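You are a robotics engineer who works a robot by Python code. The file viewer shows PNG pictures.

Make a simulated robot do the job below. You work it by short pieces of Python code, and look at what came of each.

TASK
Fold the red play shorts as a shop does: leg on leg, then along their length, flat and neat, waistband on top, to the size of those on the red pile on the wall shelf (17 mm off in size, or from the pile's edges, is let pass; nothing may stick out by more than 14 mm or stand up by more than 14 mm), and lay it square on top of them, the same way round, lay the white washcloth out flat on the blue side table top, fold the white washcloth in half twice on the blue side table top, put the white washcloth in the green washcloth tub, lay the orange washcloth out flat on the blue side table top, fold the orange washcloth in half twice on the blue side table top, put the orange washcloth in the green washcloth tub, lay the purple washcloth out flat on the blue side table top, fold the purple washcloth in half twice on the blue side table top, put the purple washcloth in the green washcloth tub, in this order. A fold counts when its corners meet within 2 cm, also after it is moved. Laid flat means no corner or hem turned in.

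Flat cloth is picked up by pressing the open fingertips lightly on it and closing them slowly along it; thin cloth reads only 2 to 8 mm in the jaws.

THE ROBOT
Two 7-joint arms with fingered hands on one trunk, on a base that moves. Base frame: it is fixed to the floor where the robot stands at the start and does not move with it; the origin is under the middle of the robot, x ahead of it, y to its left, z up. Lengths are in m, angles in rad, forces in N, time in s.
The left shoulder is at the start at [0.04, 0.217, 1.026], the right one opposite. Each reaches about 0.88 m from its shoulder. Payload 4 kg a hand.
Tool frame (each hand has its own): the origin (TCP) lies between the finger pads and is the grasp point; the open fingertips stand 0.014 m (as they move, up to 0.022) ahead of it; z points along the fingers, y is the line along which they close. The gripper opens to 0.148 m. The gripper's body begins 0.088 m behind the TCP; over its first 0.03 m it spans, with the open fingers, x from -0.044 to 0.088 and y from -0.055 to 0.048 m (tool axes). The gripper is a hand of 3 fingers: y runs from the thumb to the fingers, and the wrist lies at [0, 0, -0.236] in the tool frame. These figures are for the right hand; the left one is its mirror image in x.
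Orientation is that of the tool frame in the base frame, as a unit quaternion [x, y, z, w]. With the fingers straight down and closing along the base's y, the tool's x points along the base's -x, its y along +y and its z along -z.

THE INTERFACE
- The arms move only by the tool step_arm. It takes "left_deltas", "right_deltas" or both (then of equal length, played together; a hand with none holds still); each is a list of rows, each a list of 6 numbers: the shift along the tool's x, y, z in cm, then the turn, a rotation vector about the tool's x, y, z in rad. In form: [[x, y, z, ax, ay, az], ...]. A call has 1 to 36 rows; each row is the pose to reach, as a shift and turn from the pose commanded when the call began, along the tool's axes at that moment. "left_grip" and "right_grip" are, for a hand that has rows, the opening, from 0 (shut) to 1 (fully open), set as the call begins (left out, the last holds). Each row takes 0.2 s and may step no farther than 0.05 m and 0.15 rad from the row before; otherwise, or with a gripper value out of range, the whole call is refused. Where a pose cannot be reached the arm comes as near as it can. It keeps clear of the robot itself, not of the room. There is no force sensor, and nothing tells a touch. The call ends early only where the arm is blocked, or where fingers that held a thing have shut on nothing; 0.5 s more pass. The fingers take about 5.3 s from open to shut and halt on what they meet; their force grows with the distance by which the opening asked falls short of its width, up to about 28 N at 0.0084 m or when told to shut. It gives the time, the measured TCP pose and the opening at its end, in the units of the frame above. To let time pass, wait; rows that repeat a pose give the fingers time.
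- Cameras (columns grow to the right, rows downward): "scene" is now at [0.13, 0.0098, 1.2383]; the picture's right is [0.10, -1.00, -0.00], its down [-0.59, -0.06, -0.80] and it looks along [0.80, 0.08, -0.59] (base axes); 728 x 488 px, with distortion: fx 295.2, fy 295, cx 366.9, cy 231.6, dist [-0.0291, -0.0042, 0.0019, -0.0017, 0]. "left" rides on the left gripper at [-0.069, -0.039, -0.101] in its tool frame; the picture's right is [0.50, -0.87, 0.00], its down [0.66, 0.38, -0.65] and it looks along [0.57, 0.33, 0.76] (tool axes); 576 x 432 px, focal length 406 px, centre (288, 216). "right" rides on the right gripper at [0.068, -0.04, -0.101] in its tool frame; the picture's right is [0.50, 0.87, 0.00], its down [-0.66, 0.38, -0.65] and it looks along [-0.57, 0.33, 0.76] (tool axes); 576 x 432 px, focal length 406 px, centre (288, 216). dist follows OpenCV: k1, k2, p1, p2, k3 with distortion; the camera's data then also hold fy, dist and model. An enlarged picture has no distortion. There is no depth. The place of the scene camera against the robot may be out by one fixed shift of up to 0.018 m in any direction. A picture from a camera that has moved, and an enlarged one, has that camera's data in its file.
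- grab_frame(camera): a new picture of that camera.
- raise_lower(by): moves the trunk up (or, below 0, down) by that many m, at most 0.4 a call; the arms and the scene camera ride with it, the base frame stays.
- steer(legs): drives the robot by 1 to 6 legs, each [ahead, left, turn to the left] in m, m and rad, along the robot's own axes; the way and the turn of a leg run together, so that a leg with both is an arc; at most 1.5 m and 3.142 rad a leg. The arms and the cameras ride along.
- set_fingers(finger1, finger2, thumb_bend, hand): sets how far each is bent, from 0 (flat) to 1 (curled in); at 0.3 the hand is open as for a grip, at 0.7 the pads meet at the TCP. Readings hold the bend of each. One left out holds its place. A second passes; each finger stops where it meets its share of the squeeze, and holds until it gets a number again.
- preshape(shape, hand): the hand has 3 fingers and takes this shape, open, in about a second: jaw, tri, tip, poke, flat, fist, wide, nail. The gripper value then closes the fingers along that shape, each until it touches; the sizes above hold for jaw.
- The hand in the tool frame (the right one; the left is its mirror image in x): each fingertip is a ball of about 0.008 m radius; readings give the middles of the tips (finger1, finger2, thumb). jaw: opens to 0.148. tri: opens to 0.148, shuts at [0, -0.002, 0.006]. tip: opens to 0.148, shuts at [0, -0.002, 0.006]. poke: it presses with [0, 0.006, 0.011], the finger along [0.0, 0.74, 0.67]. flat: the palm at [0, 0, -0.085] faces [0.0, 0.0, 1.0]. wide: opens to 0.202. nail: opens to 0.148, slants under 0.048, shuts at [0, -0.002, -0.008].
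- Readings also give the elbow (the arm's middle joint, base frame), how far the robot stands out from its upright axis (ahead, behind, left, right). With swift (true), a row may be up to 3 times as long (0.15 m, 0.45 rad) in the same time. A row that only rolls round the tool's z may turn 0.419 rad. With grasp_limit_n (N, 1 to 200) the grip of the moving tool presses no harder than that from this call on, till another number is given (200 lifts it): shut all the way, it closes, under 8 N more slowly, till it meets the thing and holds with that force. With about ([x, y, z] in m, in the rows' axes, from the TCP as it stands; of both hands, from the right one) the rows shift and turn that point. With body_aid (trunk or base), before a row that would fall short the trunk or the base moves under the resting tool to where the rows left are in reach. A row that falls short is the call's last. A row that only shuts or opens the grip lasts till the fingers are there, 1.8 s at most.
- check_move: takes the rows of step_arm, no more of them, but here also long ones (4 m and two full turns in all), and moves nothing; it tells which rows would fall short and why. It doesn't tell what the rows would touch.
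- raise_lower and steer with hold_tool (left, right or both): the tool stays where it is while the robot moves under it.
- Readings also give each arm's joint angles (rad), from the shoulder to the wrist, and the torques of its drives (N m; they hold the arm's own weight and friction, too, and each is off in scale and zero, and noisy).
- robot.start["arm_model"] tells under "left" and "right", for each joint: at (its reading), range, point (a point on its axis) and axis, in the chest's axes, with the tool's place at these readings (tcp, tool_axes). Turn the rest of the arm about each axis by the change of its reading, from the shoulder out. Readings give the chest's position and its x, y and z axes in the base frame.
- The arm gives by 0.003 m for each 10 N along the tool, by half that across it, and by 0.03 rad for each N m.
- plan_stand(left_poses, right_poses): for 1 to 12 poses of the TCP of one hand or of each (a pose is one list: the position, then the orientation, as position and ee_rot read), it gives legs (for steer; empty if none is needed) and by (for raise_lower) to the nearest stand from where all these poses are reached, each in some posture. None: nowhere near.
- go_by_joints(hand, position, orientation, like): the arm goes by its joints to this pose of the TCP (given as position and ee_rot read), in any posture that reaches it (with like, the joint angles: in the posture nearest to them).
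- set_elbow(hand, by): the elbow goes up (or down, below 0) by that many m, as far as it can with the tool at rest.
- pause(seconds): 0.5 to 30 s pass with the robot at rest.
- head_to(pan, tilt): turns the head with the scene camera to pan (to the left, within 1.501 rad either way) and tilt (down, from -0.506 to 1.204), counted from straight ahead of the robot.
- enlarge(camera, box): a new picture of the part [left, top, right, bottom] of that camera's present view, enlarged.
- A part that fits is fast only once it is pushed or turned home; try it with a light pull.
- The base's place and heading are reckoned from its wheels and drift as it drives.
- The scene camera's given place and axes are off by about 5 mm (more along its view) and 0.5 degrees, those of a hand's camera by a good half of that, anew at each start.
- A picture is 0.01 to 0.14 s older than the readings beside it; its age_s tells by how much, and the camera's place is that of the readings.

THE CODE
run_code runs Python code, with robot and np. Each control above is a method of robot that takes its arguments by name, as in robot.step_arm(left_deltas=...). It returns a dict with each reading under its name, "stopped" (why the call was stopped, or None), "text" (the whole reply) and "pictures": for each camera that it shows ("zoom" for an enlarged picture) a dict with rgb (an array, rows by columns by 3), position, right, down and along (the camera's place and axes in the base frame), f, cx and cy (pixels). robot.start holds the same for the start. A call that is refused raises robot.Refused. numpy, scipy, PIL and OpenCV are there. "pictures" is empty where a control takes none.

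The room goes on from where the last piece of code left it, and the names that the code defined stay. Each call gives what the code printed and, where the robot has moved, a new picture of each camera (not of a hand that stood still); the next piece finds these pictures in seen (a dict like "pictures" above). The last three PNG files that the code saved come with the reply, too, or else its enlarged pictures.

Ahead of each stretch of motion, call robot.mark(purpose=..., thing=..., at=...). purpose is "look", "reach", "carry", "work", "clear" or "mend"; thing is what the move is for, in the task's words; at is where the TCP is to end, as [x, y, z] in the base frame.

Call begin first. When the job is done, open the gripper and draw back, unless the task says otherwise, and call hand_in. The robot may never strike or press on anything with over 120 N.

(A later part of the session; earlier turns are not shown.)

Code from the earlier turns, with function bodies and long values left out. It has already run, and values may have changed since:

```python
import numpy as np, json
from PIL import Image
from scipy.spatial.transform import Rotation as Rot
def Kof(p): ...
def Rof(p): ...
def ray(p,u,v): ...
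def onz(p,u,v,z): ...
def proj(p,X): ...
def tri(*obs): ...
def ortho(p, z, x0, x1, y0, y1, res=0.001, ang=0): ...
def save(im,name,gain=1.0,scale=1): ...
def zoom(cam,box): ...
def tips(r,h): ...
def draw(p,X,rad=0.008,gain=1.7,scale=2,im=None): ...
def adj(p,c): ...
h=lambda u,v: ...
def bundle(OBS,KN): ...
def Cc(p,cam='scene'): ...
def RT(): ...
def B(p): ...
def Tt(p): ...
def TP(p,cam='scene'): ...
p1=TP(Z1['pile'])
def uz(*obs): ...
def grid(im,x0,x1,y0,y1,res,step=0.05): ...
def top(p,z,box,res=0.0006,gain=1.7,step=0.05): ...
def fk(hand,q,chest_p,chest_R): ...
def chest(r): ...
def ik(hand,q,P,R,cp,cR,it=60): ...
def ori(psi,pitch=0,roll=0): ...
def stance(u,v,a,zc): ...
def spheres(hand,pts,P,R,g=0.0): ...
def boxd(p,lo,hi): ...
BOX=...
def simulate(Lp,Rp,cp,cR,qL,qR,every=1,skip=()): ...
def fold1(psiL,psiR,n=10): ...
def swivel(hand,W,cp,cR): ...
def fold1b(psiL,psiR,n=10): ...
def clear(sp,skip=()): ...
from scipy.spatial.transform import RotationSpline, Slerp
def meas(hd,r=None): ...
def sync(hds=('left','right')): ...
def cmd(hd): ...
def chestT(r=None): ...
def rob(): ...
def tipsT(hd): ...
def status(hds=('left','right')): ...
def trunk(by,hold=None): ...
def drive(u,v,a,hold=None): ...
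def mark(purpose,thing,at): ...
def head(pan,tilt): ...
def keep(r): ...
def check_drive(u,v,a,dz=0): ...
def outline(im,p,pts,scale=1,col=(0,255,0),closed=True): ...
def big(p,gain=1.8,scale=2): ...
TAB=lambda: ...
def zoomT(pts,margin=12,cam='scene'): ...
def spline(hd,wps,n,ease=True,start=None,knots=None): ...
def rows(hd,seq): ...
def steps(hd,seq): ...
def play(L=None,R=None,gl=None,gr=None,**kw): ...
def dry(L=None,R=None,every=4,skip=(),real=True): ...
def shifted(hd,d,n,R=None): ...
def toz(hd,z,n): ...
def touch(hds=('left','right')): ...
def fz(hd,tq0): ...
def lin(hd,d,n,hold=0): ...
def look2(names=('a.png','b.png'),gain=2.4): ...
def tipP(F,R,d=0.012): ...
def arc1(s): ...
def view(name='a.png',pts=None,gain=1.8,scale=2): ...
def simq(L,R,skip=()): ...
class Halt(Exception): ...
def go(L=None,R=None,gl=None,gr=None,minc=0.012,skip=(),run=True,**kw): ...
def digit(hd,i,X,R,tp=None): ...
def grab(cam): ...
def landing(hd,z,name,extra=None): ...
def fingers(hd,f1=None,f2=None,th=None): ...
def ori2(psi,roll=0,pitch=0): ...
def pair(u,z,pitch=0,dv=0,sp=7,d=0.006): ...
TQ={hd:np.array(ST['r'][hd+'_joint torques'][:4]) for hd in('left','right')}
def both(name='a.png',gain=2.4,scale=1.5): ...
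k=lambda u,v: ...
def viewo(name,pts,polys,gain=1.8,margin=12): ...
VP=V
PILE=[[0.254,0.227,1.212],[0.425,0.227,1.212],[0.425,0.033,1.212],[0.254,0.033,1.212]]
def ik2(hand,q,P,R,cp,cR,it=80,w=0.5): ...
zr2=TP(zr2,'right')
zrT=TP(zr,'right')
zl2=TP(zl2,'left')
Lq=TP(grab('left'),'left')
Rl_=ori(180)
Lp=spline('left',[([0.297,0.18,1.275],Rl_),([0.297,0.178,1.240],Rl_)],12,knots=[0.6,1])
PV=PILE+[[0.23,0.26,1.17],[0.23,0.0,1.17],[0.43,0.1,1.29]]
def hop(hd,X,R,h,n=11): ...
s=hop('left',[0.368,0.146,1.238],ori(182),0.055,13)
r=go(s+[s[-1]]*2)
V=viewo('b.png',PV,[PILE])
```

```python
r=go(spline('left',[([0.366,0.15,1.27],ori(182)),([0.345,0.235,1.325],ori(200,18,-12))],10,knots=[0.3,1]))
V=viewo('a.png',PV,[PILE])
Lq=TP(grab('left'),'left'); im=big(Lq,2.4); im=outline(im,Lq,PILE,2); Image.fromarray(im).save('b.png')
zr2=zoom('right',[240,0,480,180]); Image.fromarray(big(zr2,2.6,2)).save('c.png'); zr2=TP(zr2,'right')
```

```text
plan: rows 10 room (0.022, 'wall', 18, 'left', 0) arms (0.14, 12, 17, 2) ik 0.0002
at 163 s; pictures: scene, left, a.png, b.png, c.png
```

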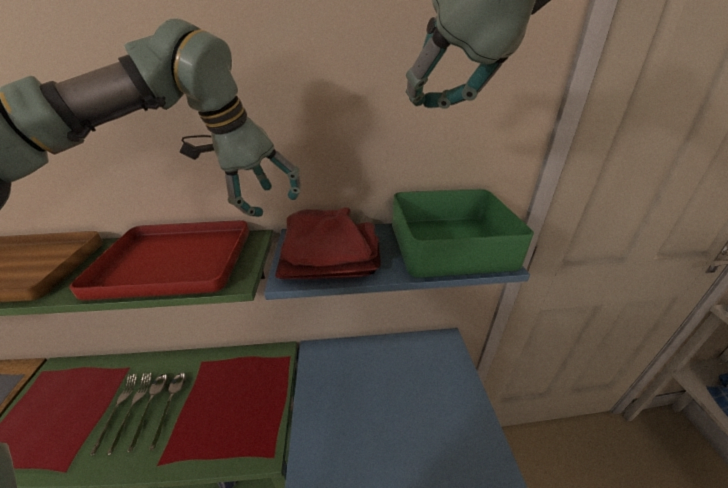

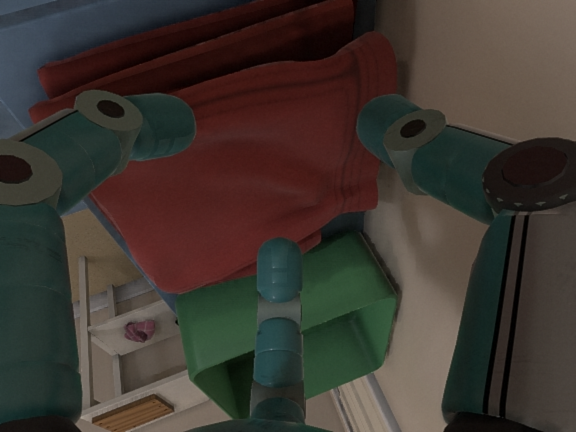

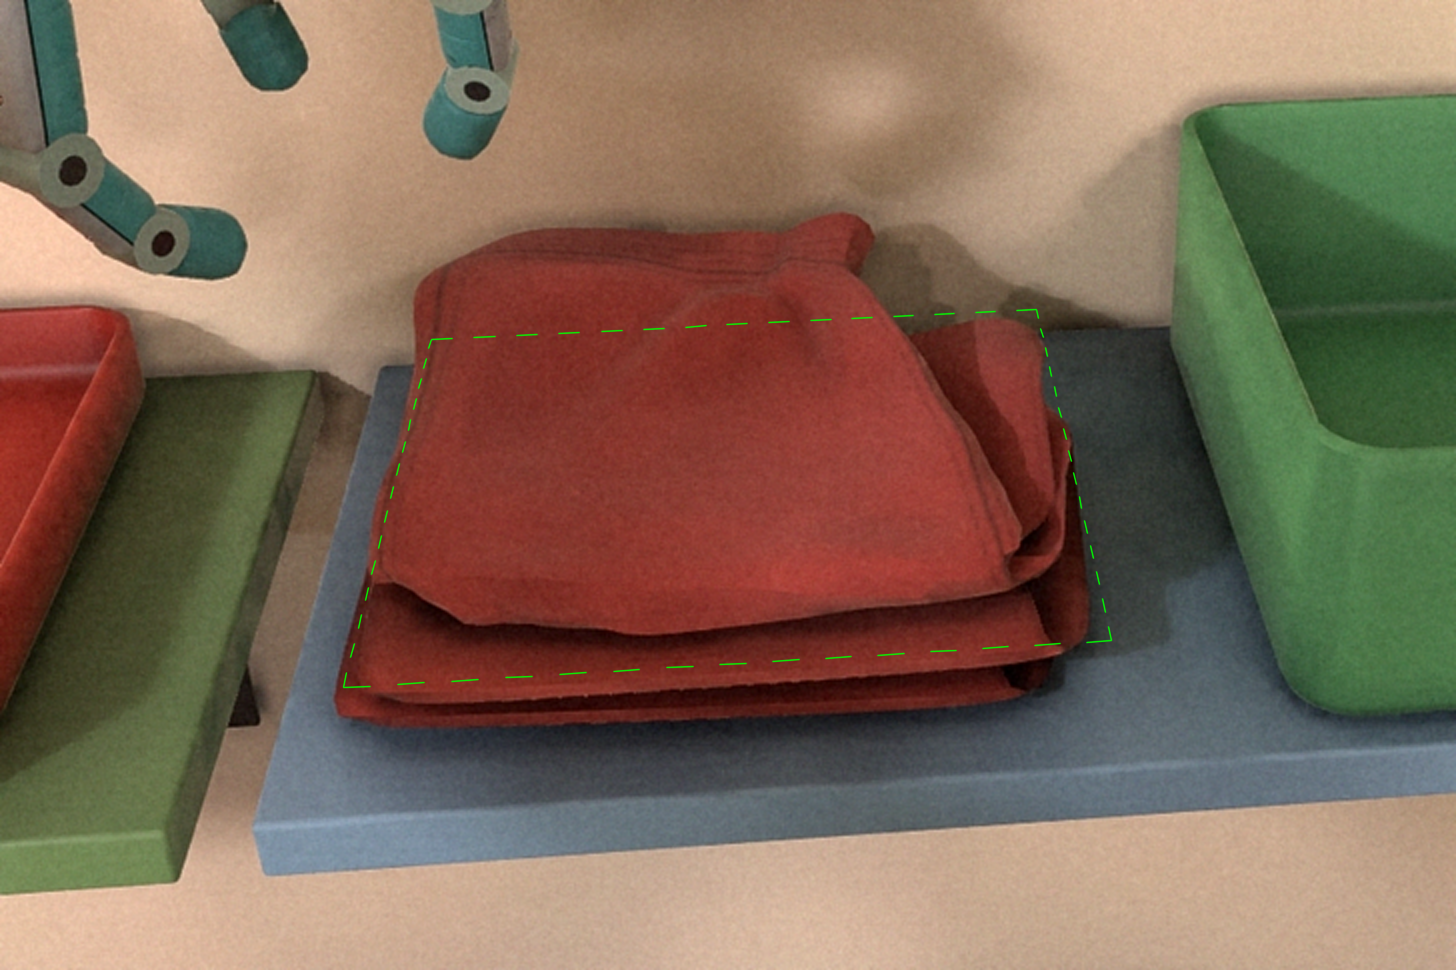

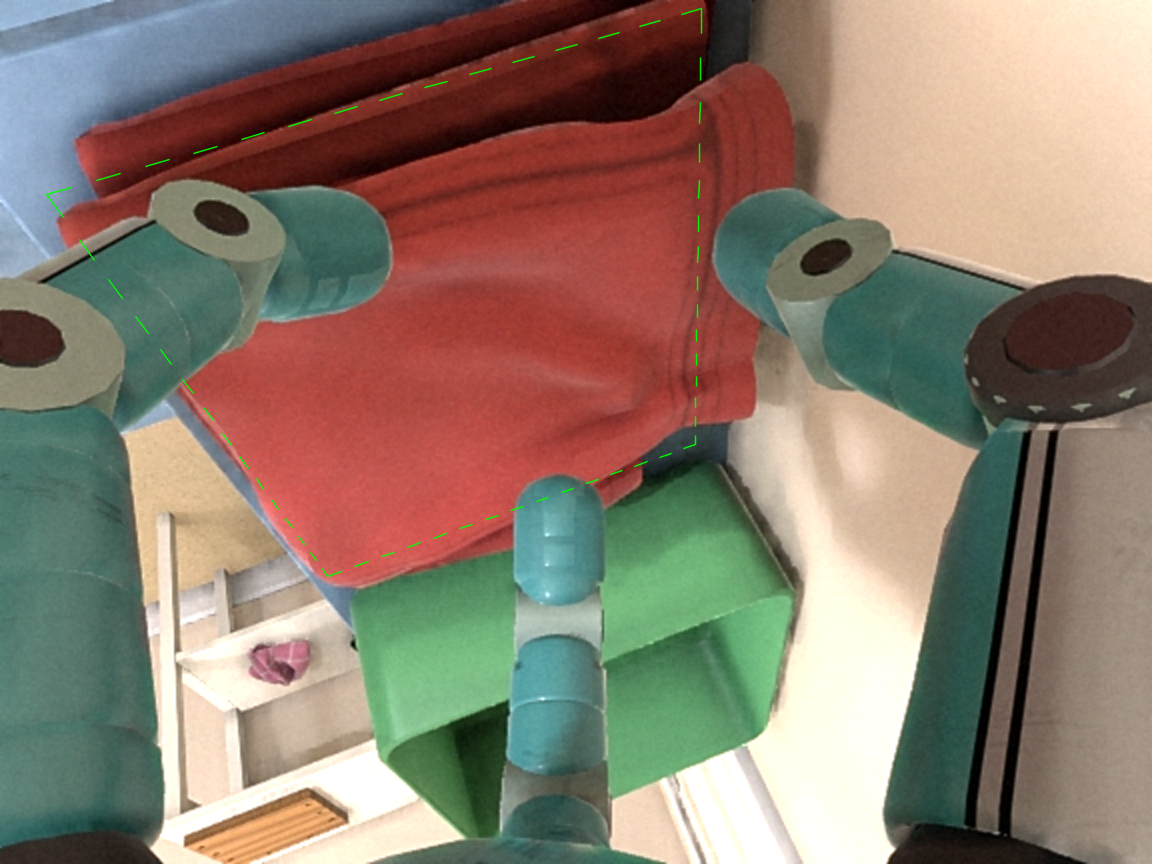

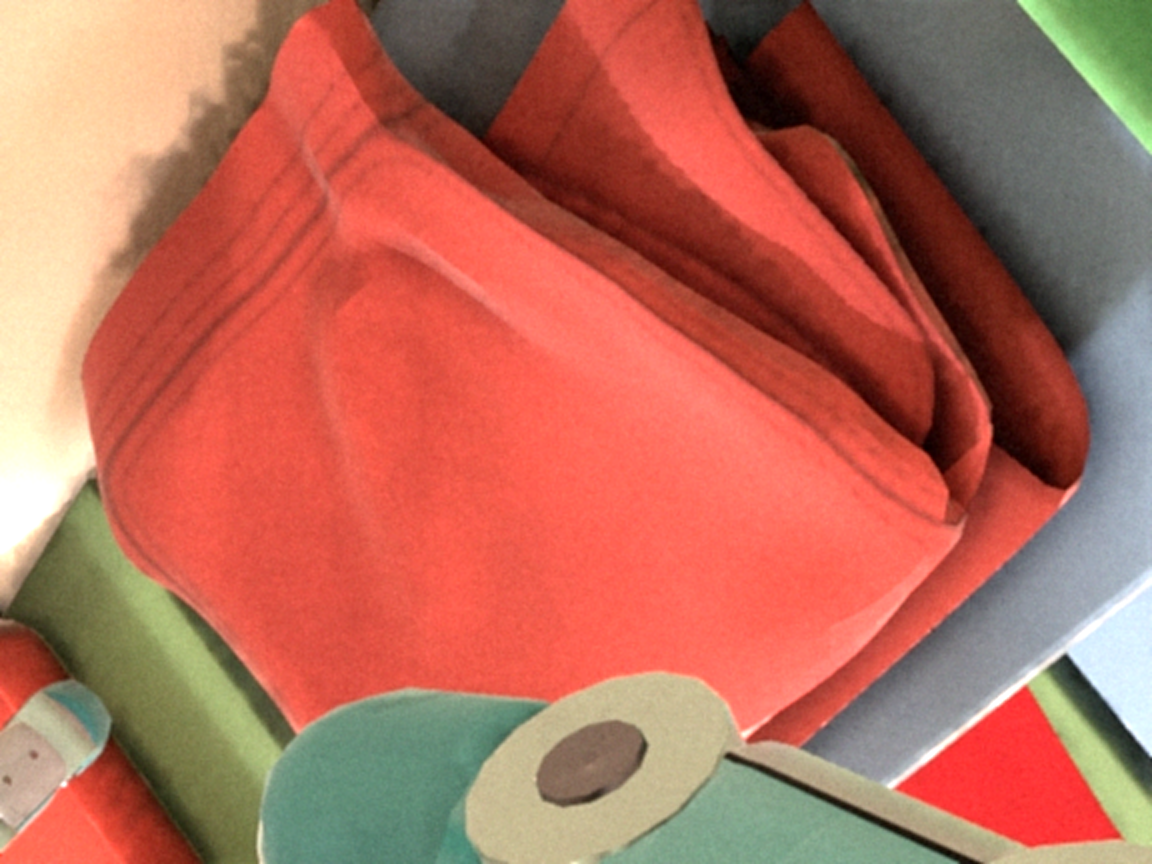

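```python
def curve(pa,A_,pb,B_):
    Bd=np.vstack([np.linspace(p,q,40) for p,q in zip(B_[:-1],B_[1:])])
    for a in A_:
        best=min(((tri((pa,*h(*a)),(pb,*h(*b)))) for b in Bd[::2]),key=lambda t:np.linalg.norm((lambda o,d:np.cross(t[0]-o,d))(*ray(pa,*h(*a)))))
        print(a,best)
curve(V,[(450,268),(500,256),(560,256),(630,264),(700,272),(765,275),(810,262),(845,264)],zr2,[(104,478),(130,425),(180,360),(230,300),(280,245),(325,195),(345,160),(378,128)])
print('far edge'); curve(V,[(500,238),(560,229),(630,231),(700,234),(780,233),(820,215),(850,214)],zr2,[(83,375),(90,345),(130,280),(180,215),(230,155),(268,100),(280,50),(305,12),(330,0)])
```

```text
(450, 268) (array([0.4129, 0.2152, 1.2436]), [0.0001, 0.0001])
(500, 256) (array([0.4119, 0.1995, 1.2476]), [0.0001, 0.0001])
(560, 256) (array([0.4103, 0.1814, 1.2476]), [0.0, 0.0])
(630, 264) (array([0.4097, 0.1605, 1.244 ]), [0.0, 0.0])
(700, 272) (array([0.4078, 0.1394, 1.2411]), [0.0001, 0.0001])
(765, 275) (array([0.4056, 0.1195, 1.2401]), [0.0, 0.0])
(810, 262) (array([0.4018, 0.1055, 1.2461]), [0.0, 0.0])
(845, 264) (array([0.3981, 0.0961, 1.2482]), [0.0017, 0.0017])
far edge
(500, 238) (array([0.4369, 0.2029, 1.2407]), [0.0001, 0.0001])
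(560, 229) (array([0.4356, 0.1837, 1.2437]), [0.0, 0.0])
(630, 231) (array([0.4341, 0.1619, 1.2427]), [0.0001, 0.0001])
(700, 234) (array([0.4316, 0.1397, 1.2416]), [0.0002, 0.0002])
(780, 233) (array([0.4311, 0.1146, 1.2411]), [0.0, 0.0])
(820, 215) (array([0.4291, 0.1016, 1.2478]), [0.0001, 0.0001])
(850, 214) (array([0.4267, 0.0922, 1.249 ]), [0.0, 0.0])
at 163 s; pictures: none, as the robot has not moved
```

```python
r=go(spline('left',[([0.379,0.158,1.285],ori(240))],10),None,0.10)
print(r['left_fingertips'],tipsT('left'))
r=fingers('left',f1=0.12); print(r['left_fingertips'],tipsT('left'))
```

```text
plan: rows 10 room (0.018, 'wall', 12, 'left', 9) arms (0.153, 12, 17, 7) ik 0.0002
[[-0.0506, 0.0287, 0.0062], [0.0502, 0.0287, 0.0054], [0.0002, -0.0574, 0.0072]] [[0.3204 0.1572 1.2797]
 [0.4075 0.1066 1.2807]
 [0.4075 0.2061 1.2788]]
[[-0.0845, 0.049, -0.0019], [0.0502, 0.0287, 0.0054], [0.0002, -0.0574, 0.0072]] [[0.2808 0.1569 1.2876]
 [0.4075 0.1069 1.2806]
 [0.4074 0.2064 1.2787]]
at 167 s; pictures: scene, left
```

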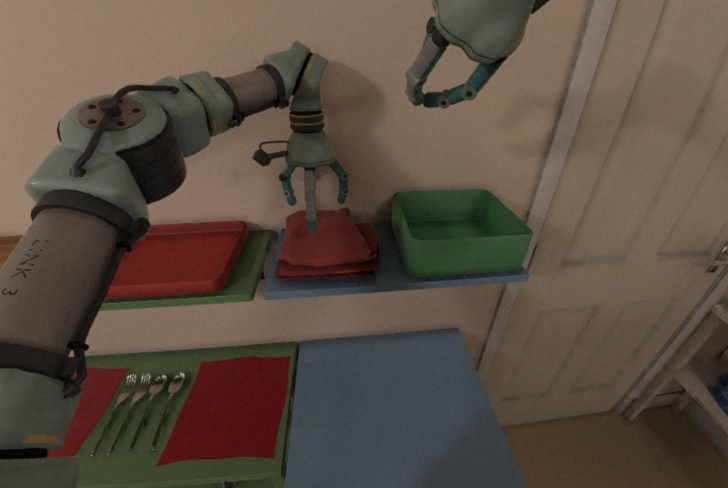

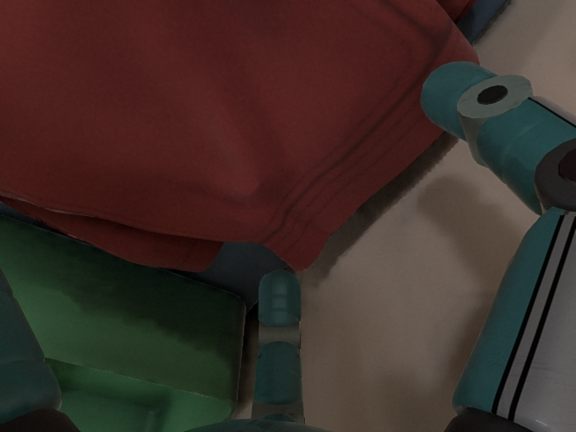

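```python
s=spline('left',[([0.381,0.166,1.255],ori(240)),([0.381,0.166,1.2325],ori(240))],7,knots=[0.5,1])
r=go(s+[s[-1]]*2); touch(['left'])
s=hop('left',[0.381,0.146,1.2325],ori(240),0.036,10)
r=go(s+[s[-1]]*2); touch(['left']); V=viewo('b.png',PV,[PILE])
r=go(spline('left',[([0.378,0.148,1.265],ori(240)),([0.33,0.235,1.32],ori(215,10,-12))],10,knots=[0.3,1]),None,0.09)
V=viewo('a.png',PV,[PILE])
zr2=zoom('right',[240,0,480,180]); Image.fromarray(big(zr2,2.6,2)).save('c.png'); zr2=TP(zr2,'right')
```

```text
plan: rows 9 room (0.016, 'wall', 12, 'left', 2) arms (0.155, 12, 17, 0) ik 0.0002
  left zc 1.2325 err [-0.1 -0.6  4.3] rot [-0.007 -0.009 -0.002] tips z [1.2407 1.232  1.2295] gap 0.1261 tq [16.43, -2.46, 4.1, -1.28, 0.0]
plan: rows 12 room (0.016, 'wall', 12, 'left', 0) arms (0.15, 12, 17, 5) ik 0.0002
  left zc 1.2325 err [-0.4 -1.1  5. ] rot [ 0.006 -0.013 -0.004] tips z [1.241  1.2311 1.2334] gap 0.1263 tq [15.69, -1.97, 3.4, -1.91, 0.38]
plan: rows 10 room (0.016, 'wall', 12, 'left', 0) arms (0.147, 12, 17, 3) ik 0.0002
at 174 s; pictures: scene, left, b.png, a.png, c.png
```

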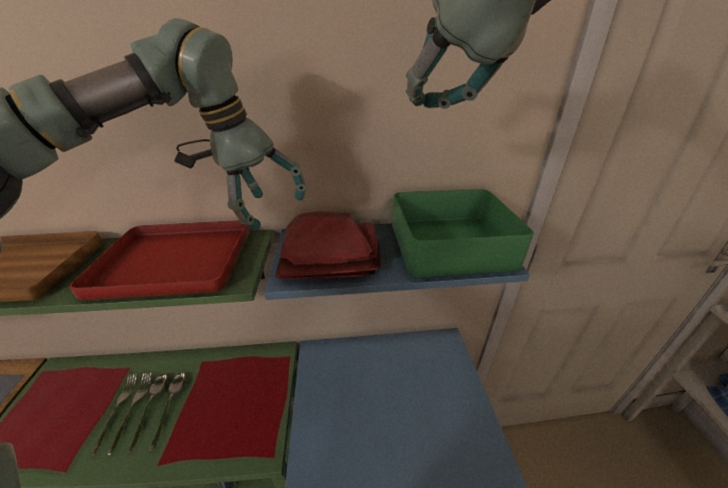

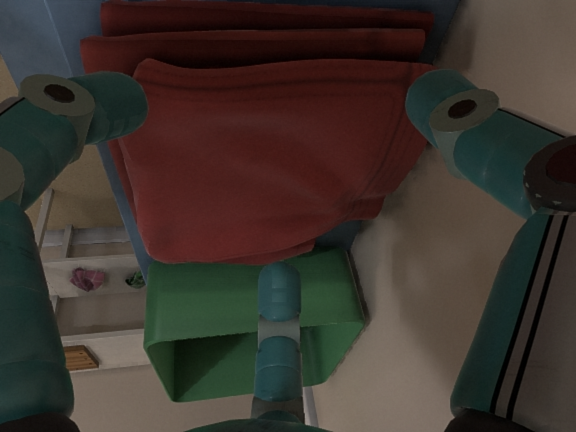

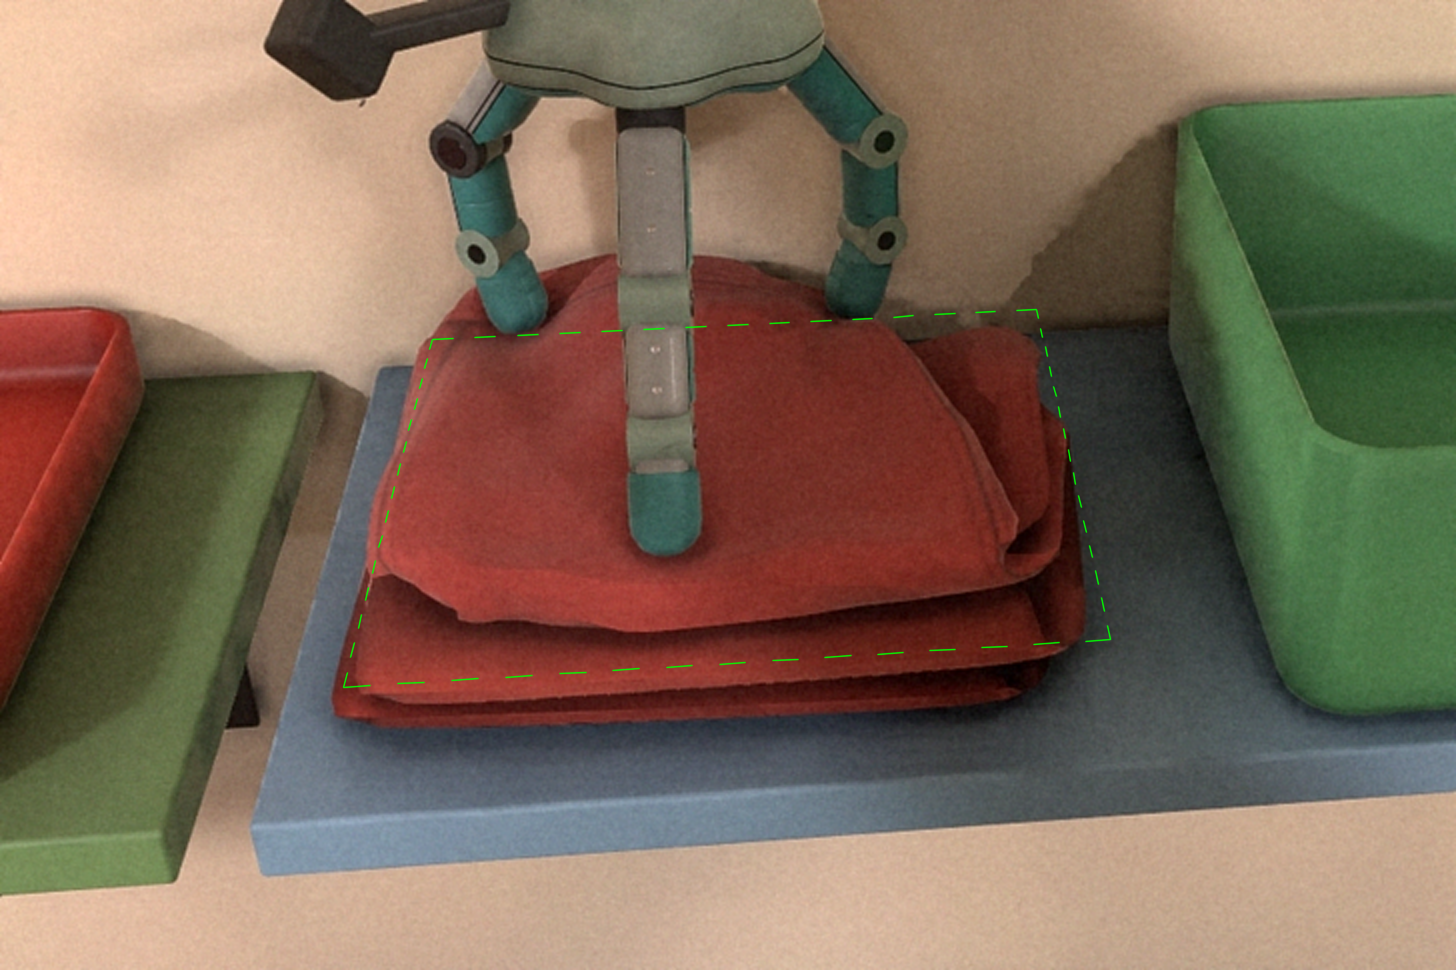

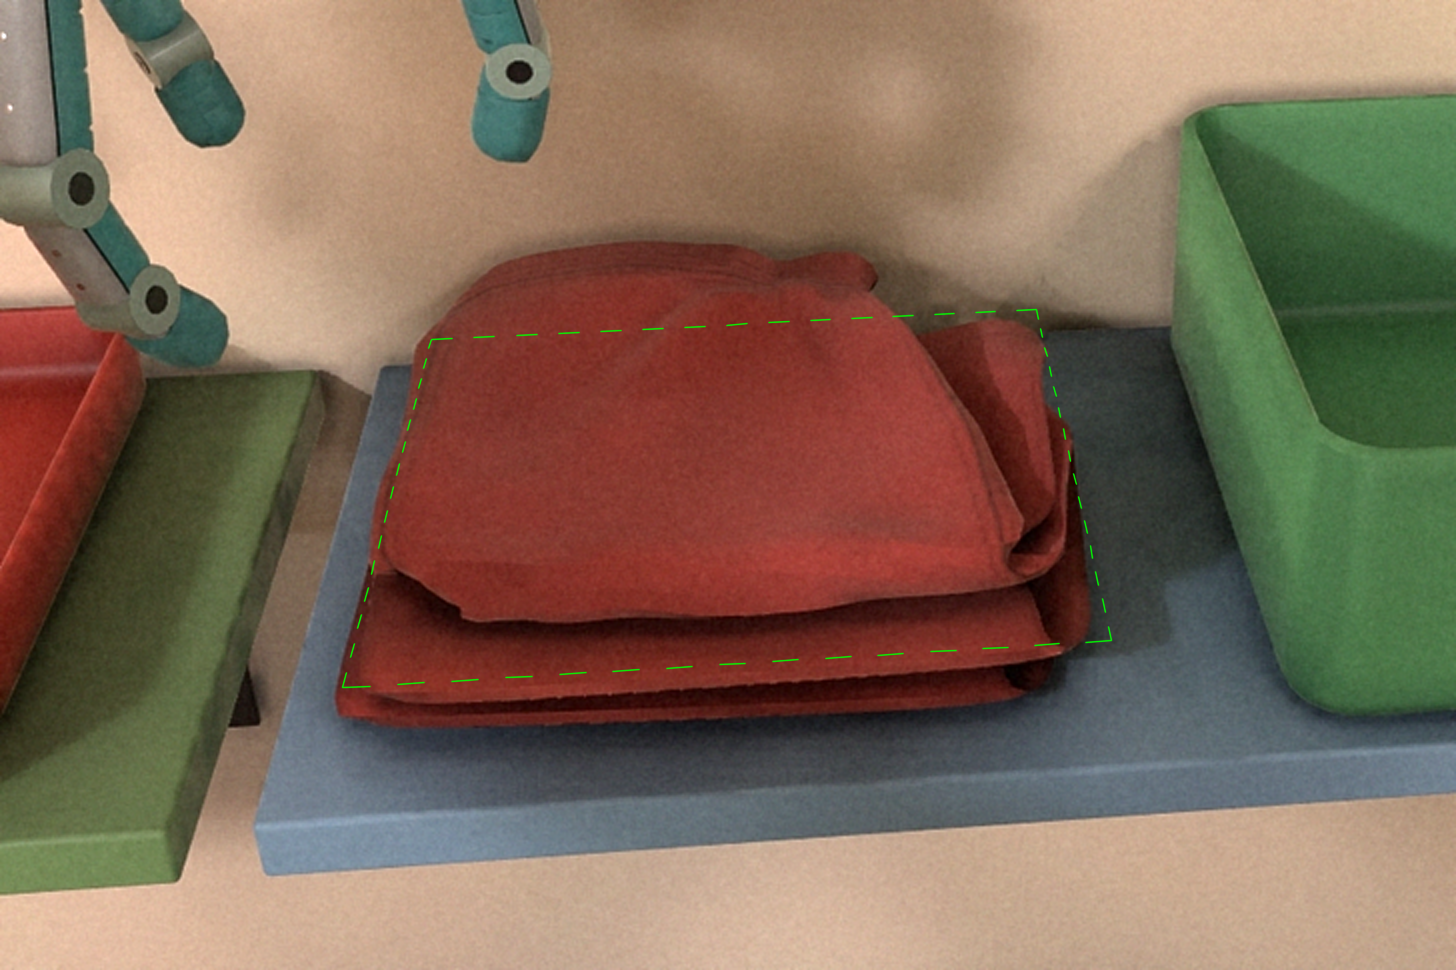

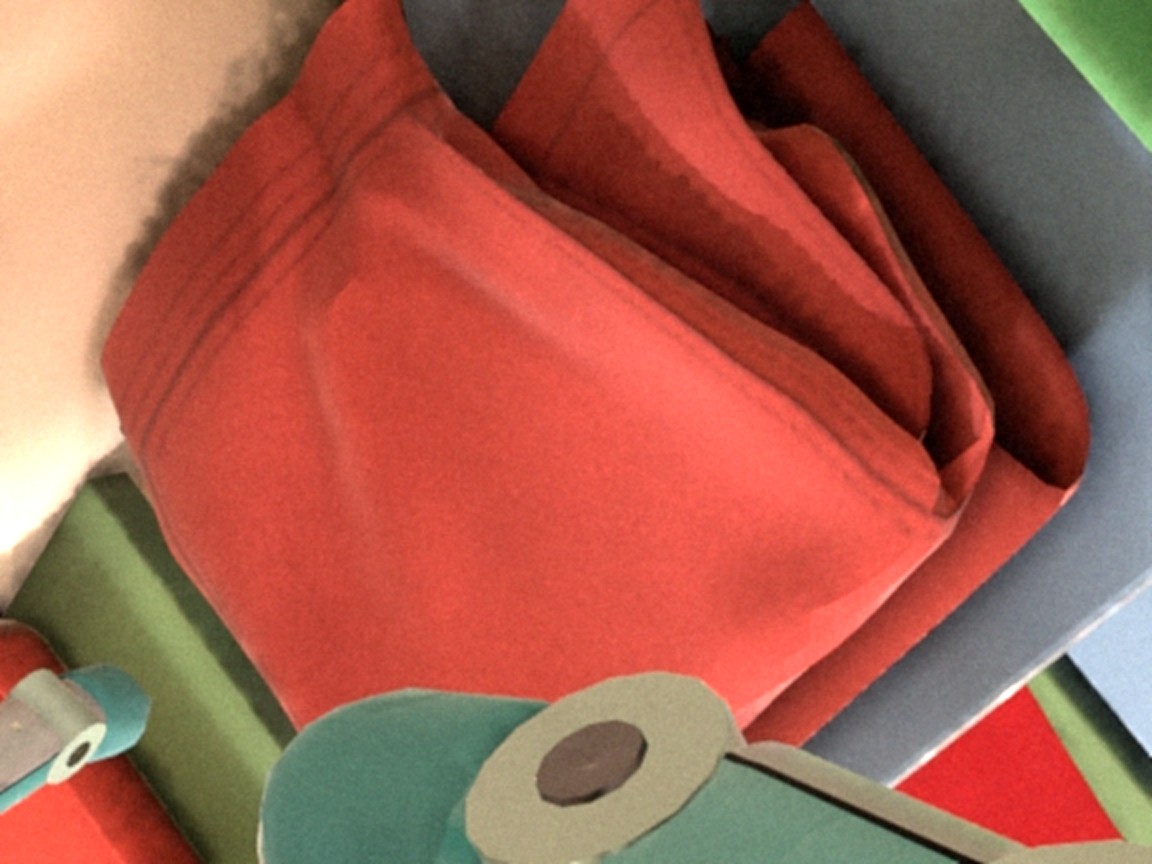

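```python
zl2=zoom('left',[60,0,480,315]); Image.fromarray(big(zl2,2.6,2)).save('a.png'); zl2=TP(zl2,'left')
print('seam'); curve(V,[(470,303),(520,283),(580,272),(640,270),(700,273),(770,282),(830,280)],zr2,[(140,465),(150,420),(180,365),(230,290),(280,240),(335,185),(360,140),(400,108),(437,92)])
print('far edge'); curve(V,[(495,266),(560,248),(640,241),(730,245),(780,260),(830,252),(870,262)],zr2,[(103,360),(115,325),(150,265),(200,190),(250,125),(292,95),(315,40),(345,2)])
print('right edge'); curve(V,[(900,322),(940,380),(975,430),(1005,490),(1020,520)],zr2,[(440,130),(540,205),(640,275),(740,360),(840,440),(900,490),(940,510)])
print('leg edge'); curve(V,[(1040,345),(1045,400),(1050,450),(1050,500)],zr2,[(700,0),(715,60),(750,130),(830,220),(900,300),(930,350)])
```

```text
seam
(470, 303) (array([0.4178, 0.2117, 1.2284]), [0.0, 0.0])
(520, 283) (array([0.4147, 0.1952, 1.2365]), [0.0001, 0.0001])
(580, 272) (array([0.4135, 0.1762, 1.2399]), [0.0001, 0.0001])
(640, 270) (array([0.4127, 0.158 , 1.2403]), [0.0002, 0.0002])
(700, 273) (array([0.4094, 0.1394, 1.2398]), [0.0001, 0.0001])
(770, 282) (array([0.4066, 0.1181, 1.2372]), [0.0001, 0.0001])
(830, 280) (array([0.4041, 0.0996, 1.2382]), [0.0, 0.0])
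far edge
(495, 266) (array([0.4406, 0.2063, 1.2288]), [0.0, 0.0])
(560, 248) (array([0.4381, 0.1847, 1.2355]), [0.0001, 0.0001])
(640, 241) (array([0.4353, 0.1591, 1.2384]), [0.0001, 0.0001])
(730, 245) (array([0.4337, 0.1307, 1.2363]), [0.0001, 0.0001])
(780, 260) (array([0.432 , 0.1151, 1.2309]), [0.0001, 0.0001])
(830, 252) (array([0.4315, 0.099 , 1.2332]), [0.0001, 0.0001])
(870, 262) (array([0.4272, 0.0894, 1.2343]), [0.004, 0.004])
right edge
(900, 322) (array([0.3596, 0.0803, 1.248 ]), [0.0, 0.0])
(940, 380) (array([0.3253, 0.0713, 1.249 ]), [0.0, 0.0])
(975, 430) (array([0.295 , 0.0642, 1.2518]), [0.0001, 0.0001])
(1005, 490) (array([0.2687, 0.0591, 1.2506]), [0.0, 0.0])
(1020, 520) (array([0.2604, 0.0566, 1.2474]), [0.0005, 0.0005])
leg edge
(1040, 345) (array([0.3521, 0.0401, 1.2421]), [0.0005, 0.0005])
(1045, 400) (array([0.3236, 0.0423, 1.2418]), [0.0, 0.0])
(1050, 450) (array([0.3046, 0.0432, 1.2378]), [0.0, 0.0])
(1050, 500) (array([0.2862, 0.0455, 1.2345]), [0.0002, 0.0002])
at 174 s; pictures: a.png
```

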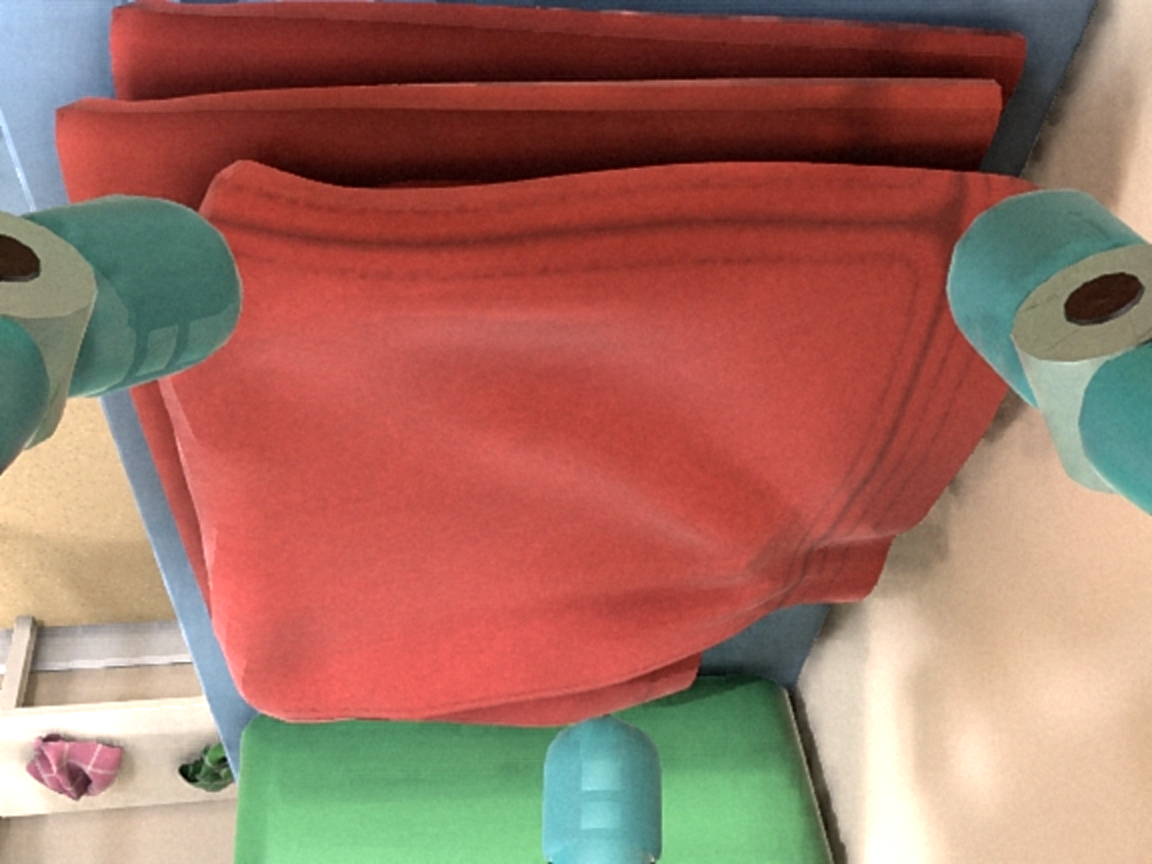

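```python
s=spline('left',[([0.315,0.142,1.275],ori(180)),([0.315,0.14,1.2425],ori(180))],11,knots=[0.65,1])
r=go(s); touch(['left'])
r=go(spline('left',[([0.3045,0.1405,1.2425],ori(183))],5)); touch(['left'])
r=go(spline('left',[([0.304,0.14,1.275],ori(183)),([0.30,0.20,1.32],ori(190,5,-10))],8,knots=[0.4,1]),None,0.05)
V=viewo('a.png',PV,[PILE])
zr2=zoom('right',[240,0,480,180]); Image.fromarray(big(zr2,2.6,2)).save('c.png'); zr2=TP(zr2,'right')
```

```text
plan: rows 11 room (0.04, 'shelf', 17, 'left', 10) arms (0.101, 12, 17, 6) ik 0.0002
  left zc 1.2425 err [-1.1 -0.2  2.1] rot [-0.006  0.002 -0.   ] tips z [1.238  1.2386 1.2379] gap 0.0911 tq [17.4, -2.82, 5.63, -2.43, 0.05]
plan: rows 5 room (0.04, 'shelf', 17, 'left', 0) arms (0.099, 12, 17, 4) ik 0.0001
  left zc 1.2425 err [-0.5 -0.6  1.6] rot [-0.003  0.002 -0.   ] tips z [1.2376 1.238  1.2374] gap 0.0909 tq [17.24, -2.91, 6.03, -2.32, 0.15]
plan: rows 8 room (0.044, 'shelf', 17, 'left', 0) arms (0.094, 12, 17, 2) ik 0.0002
at 181 s; pictures: scene, left, a.png, c.png
```

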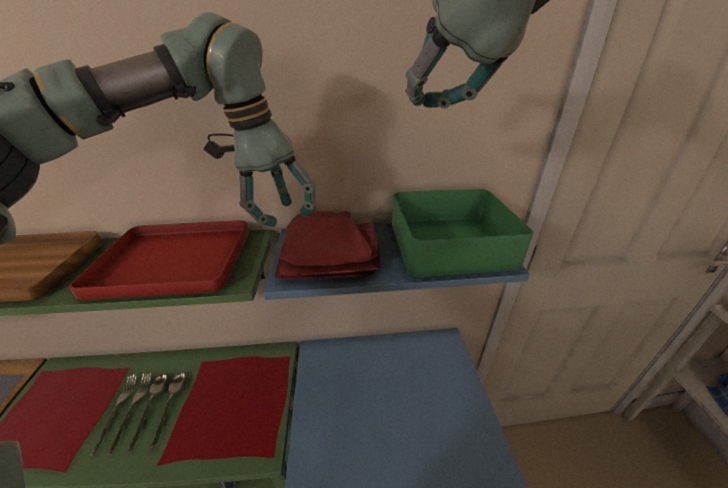

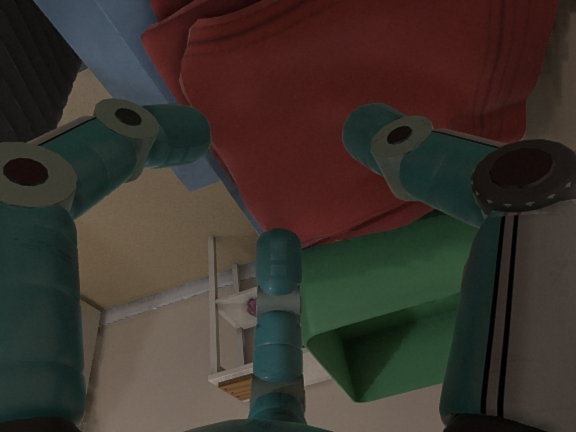

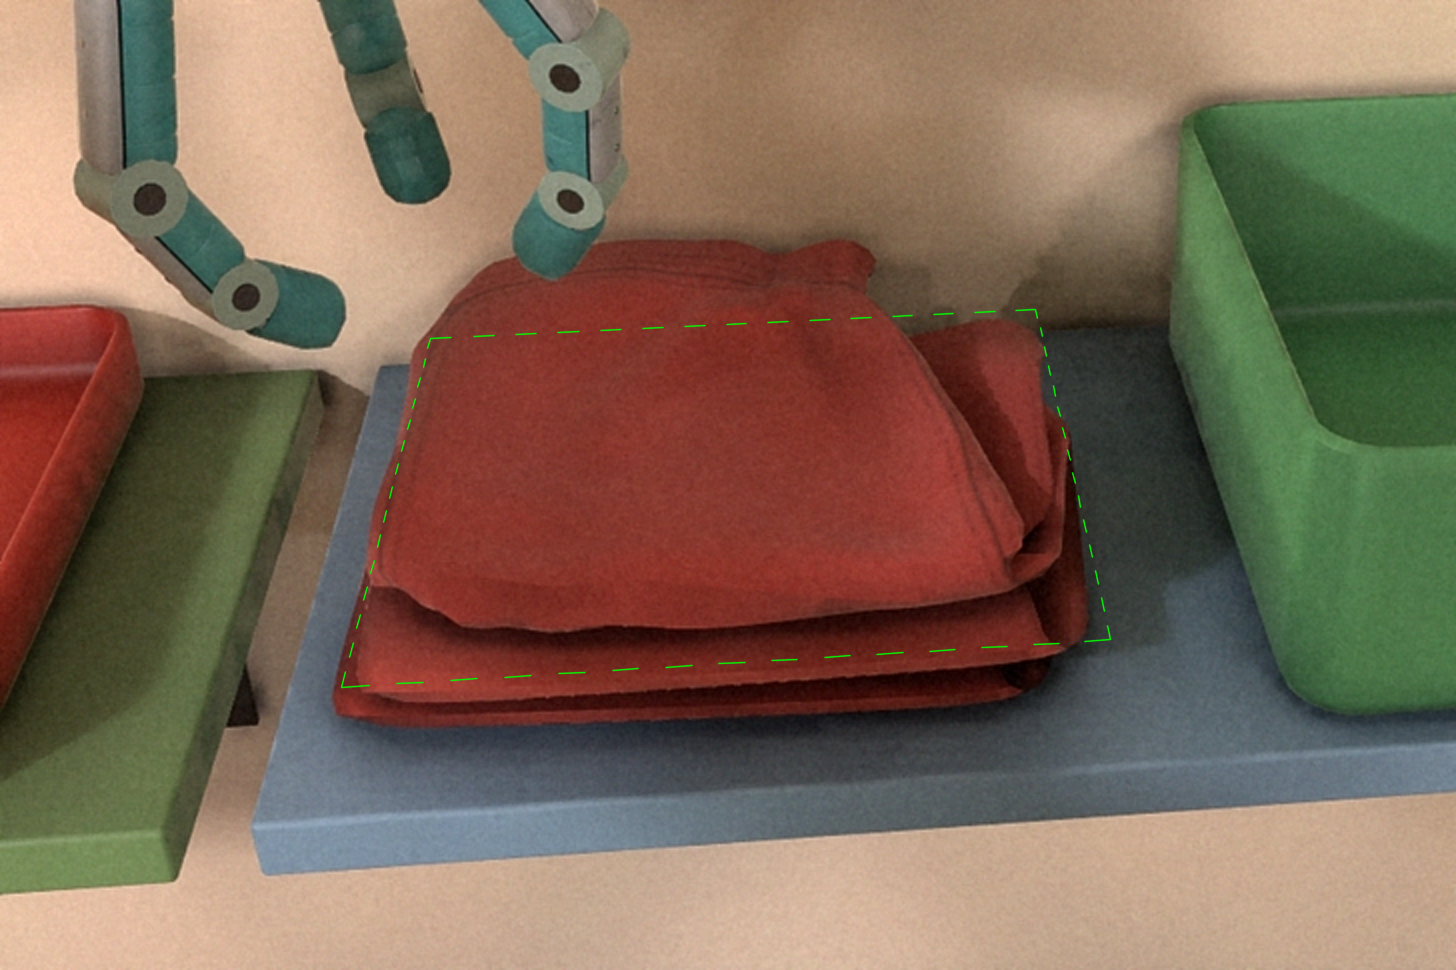

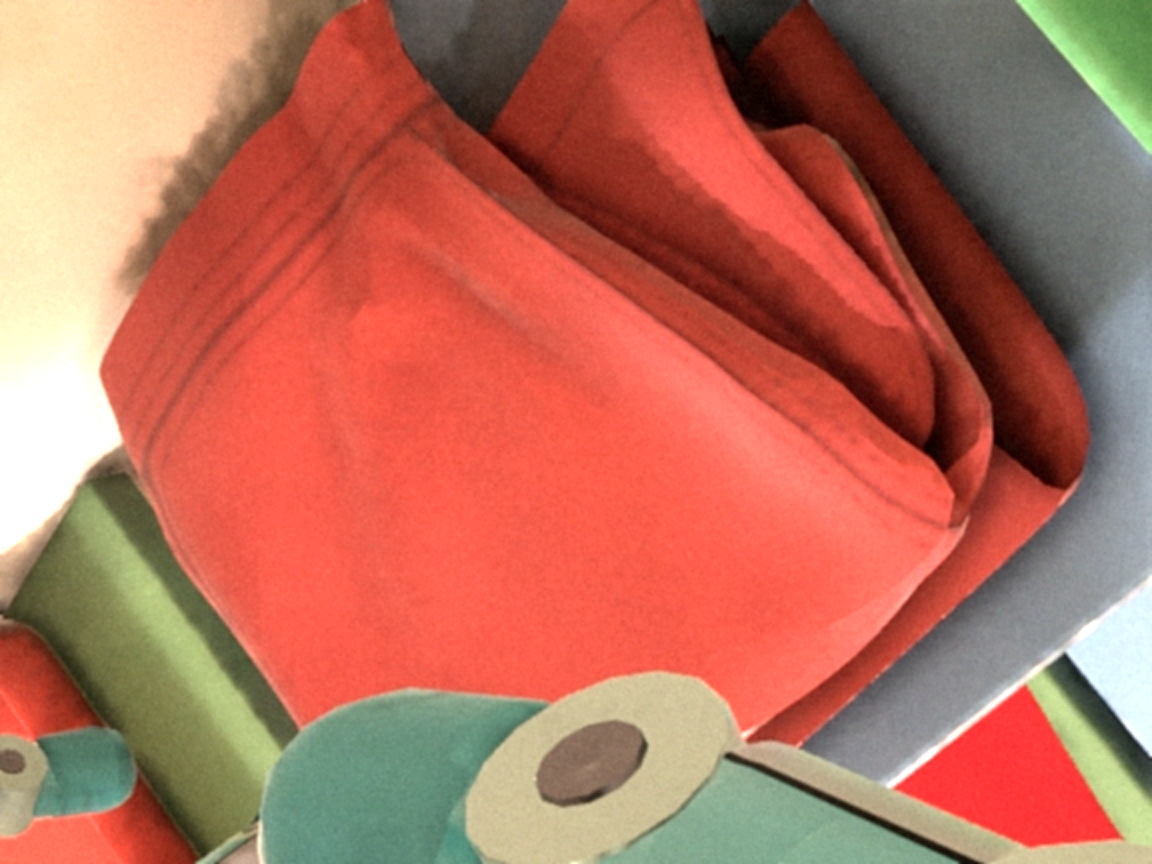

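```python
r=go(spline('left',[([0.338,0.197,1.29],ori(210))],6))
Lq=TP(grab('left'),'left'); im=big(Lq,2.6); im=outline(im,Lq,PILE,2); Image.fromarray(im).save('a.png')
print('pile front-left',tri((zl2,*h(57,110)),(V,*h(362,685))),'lower',tri((zl2,*h(112,15)),(V,*h(334,712))))
print('pile far-left',tri((zl2,*h(997,80)),(VP,*h(438,368))))
print('pile far-right',tri((VP,*h(770,349)),(p1,1003/2,260/2)))
print('crotch corner',tri((zl2,*h(240,162)),(V,*h(372,575))))
```

```text
plan: rows 6 room (0.059, 'wall', 12, 'left', 5) arms (0.16, 12, 17, 4) ik 0.0001
pile front-left (array([0.2526, 0.2212, 1.2136]), [0.0004, 0.0004]) lower (array([0.2615, 0.2312, 1.1987]), [0.0013, 0.0013])
pile far-left (array([0.4258, 0.2296, 1.2108]), [0.0024, 0.0024])
pile far-right (array([0.429 , 0.1144, 1.2124]), [0.0004, 0.0004])
crotch corner (array([0.2827, 0.2208, 1.2258]), [0.0011, 0.0011])
at 182 s; pictures: scene, left, a.png
```

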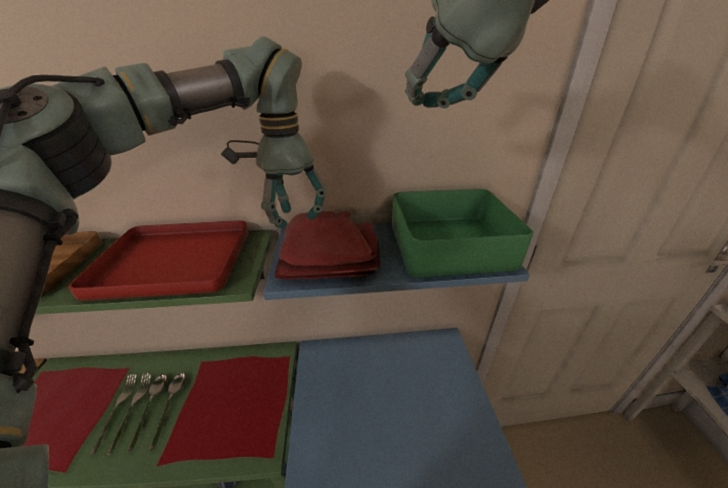

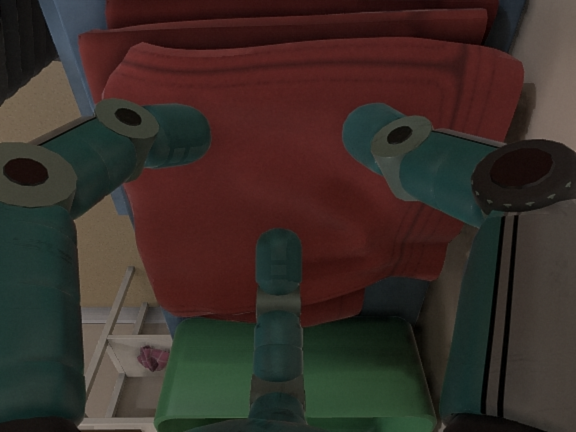

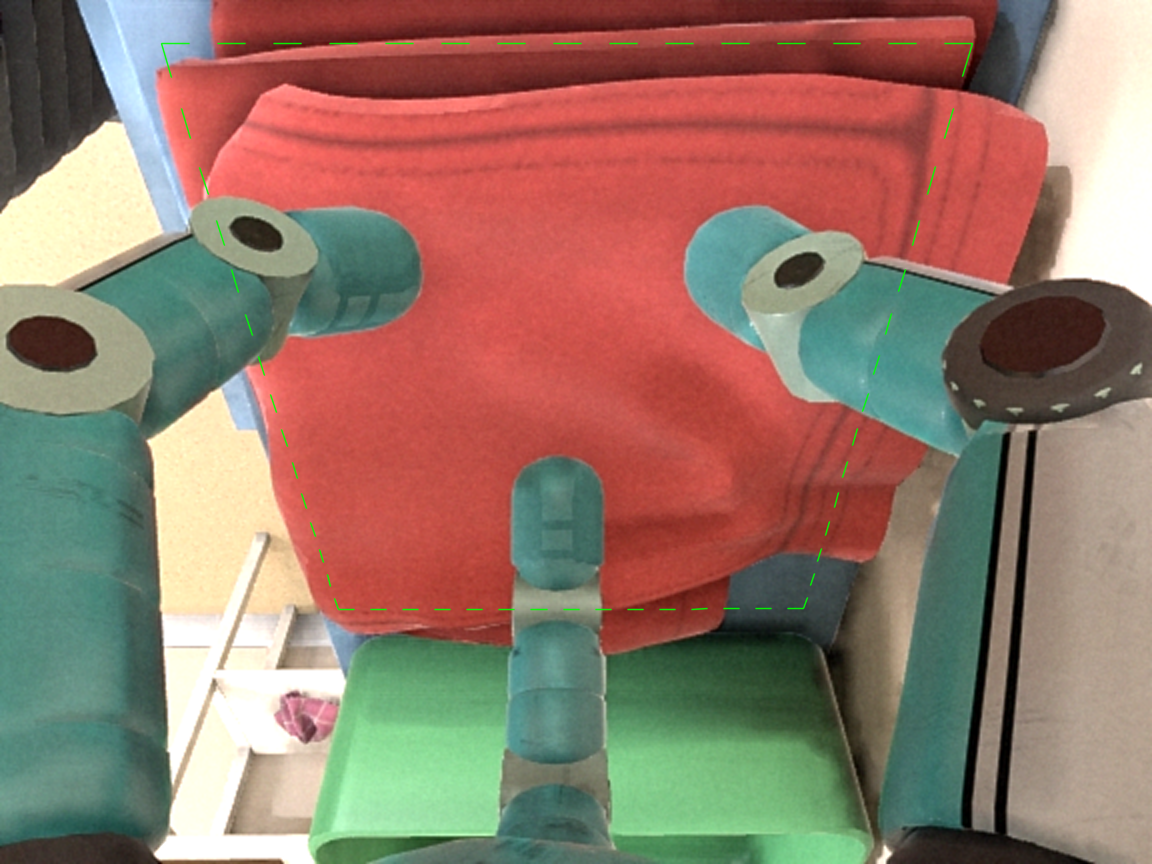

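```python
print('far corner',[onz(Lq,*h(1045,125),z) for z in(1.22,1.23)])
r=go(spline('left',[([0.339,0.198,1.2395],ori(210))],6)); touch(['left'])
r=go(spline('left',[([0.318,0.198,1.2395],ori(211))],7)); touch(['left'])
r=go(spline('left',[([0.318,0.198,1.262],ori(211)),([0.325,0.197,1.29],ori(210))],5))
Lq=TP(grab('left'),'left'); im=big(Lq,2.6); im=outline(im,Lq,PILE,2); Image.fromarray(im).save('a.png')
V=viewo('b.png',PV,[PILE])
```

```text
far corner [array([0.4423, 0.2127, 1.22  ]), array([0.4365, 0.2164, 1.23  ])]
plan: rows 6 room (0.037, 'shelf', 17, 'left', 5) arms (0.159, 12, 17, 0) ik 0.0002
  left zc 1.2395 err [-1.   0.   3.8] rot [-0.001 -0.008 -0.002] tips z [1.2368 1.2376 1.2374] gap 0.0508 tq [15.33, -3.06, 5.12, -1.88, 0.09]
plan: rows 7 room (0.037, 'shelf', 17, 'left', 0) arms (0.155, 12, 17, 6) ik 0.0001
  left zc 1.2395 err [0.7 0.6 2.2] rot [-0.009 -0.005  0.001] tips z [1.2356 1.2359 1.2356] gap 0.0506 tq [15.65, -3.62, 5.38, -1.25, 0.55]
plan: rows 5 room (0.043, 'shelf', 17, 'left', 0) arms (0.151, 12, 17, 2) ik 0.0001
at 188 s; pictures: scene, left, a.png, b.png
```

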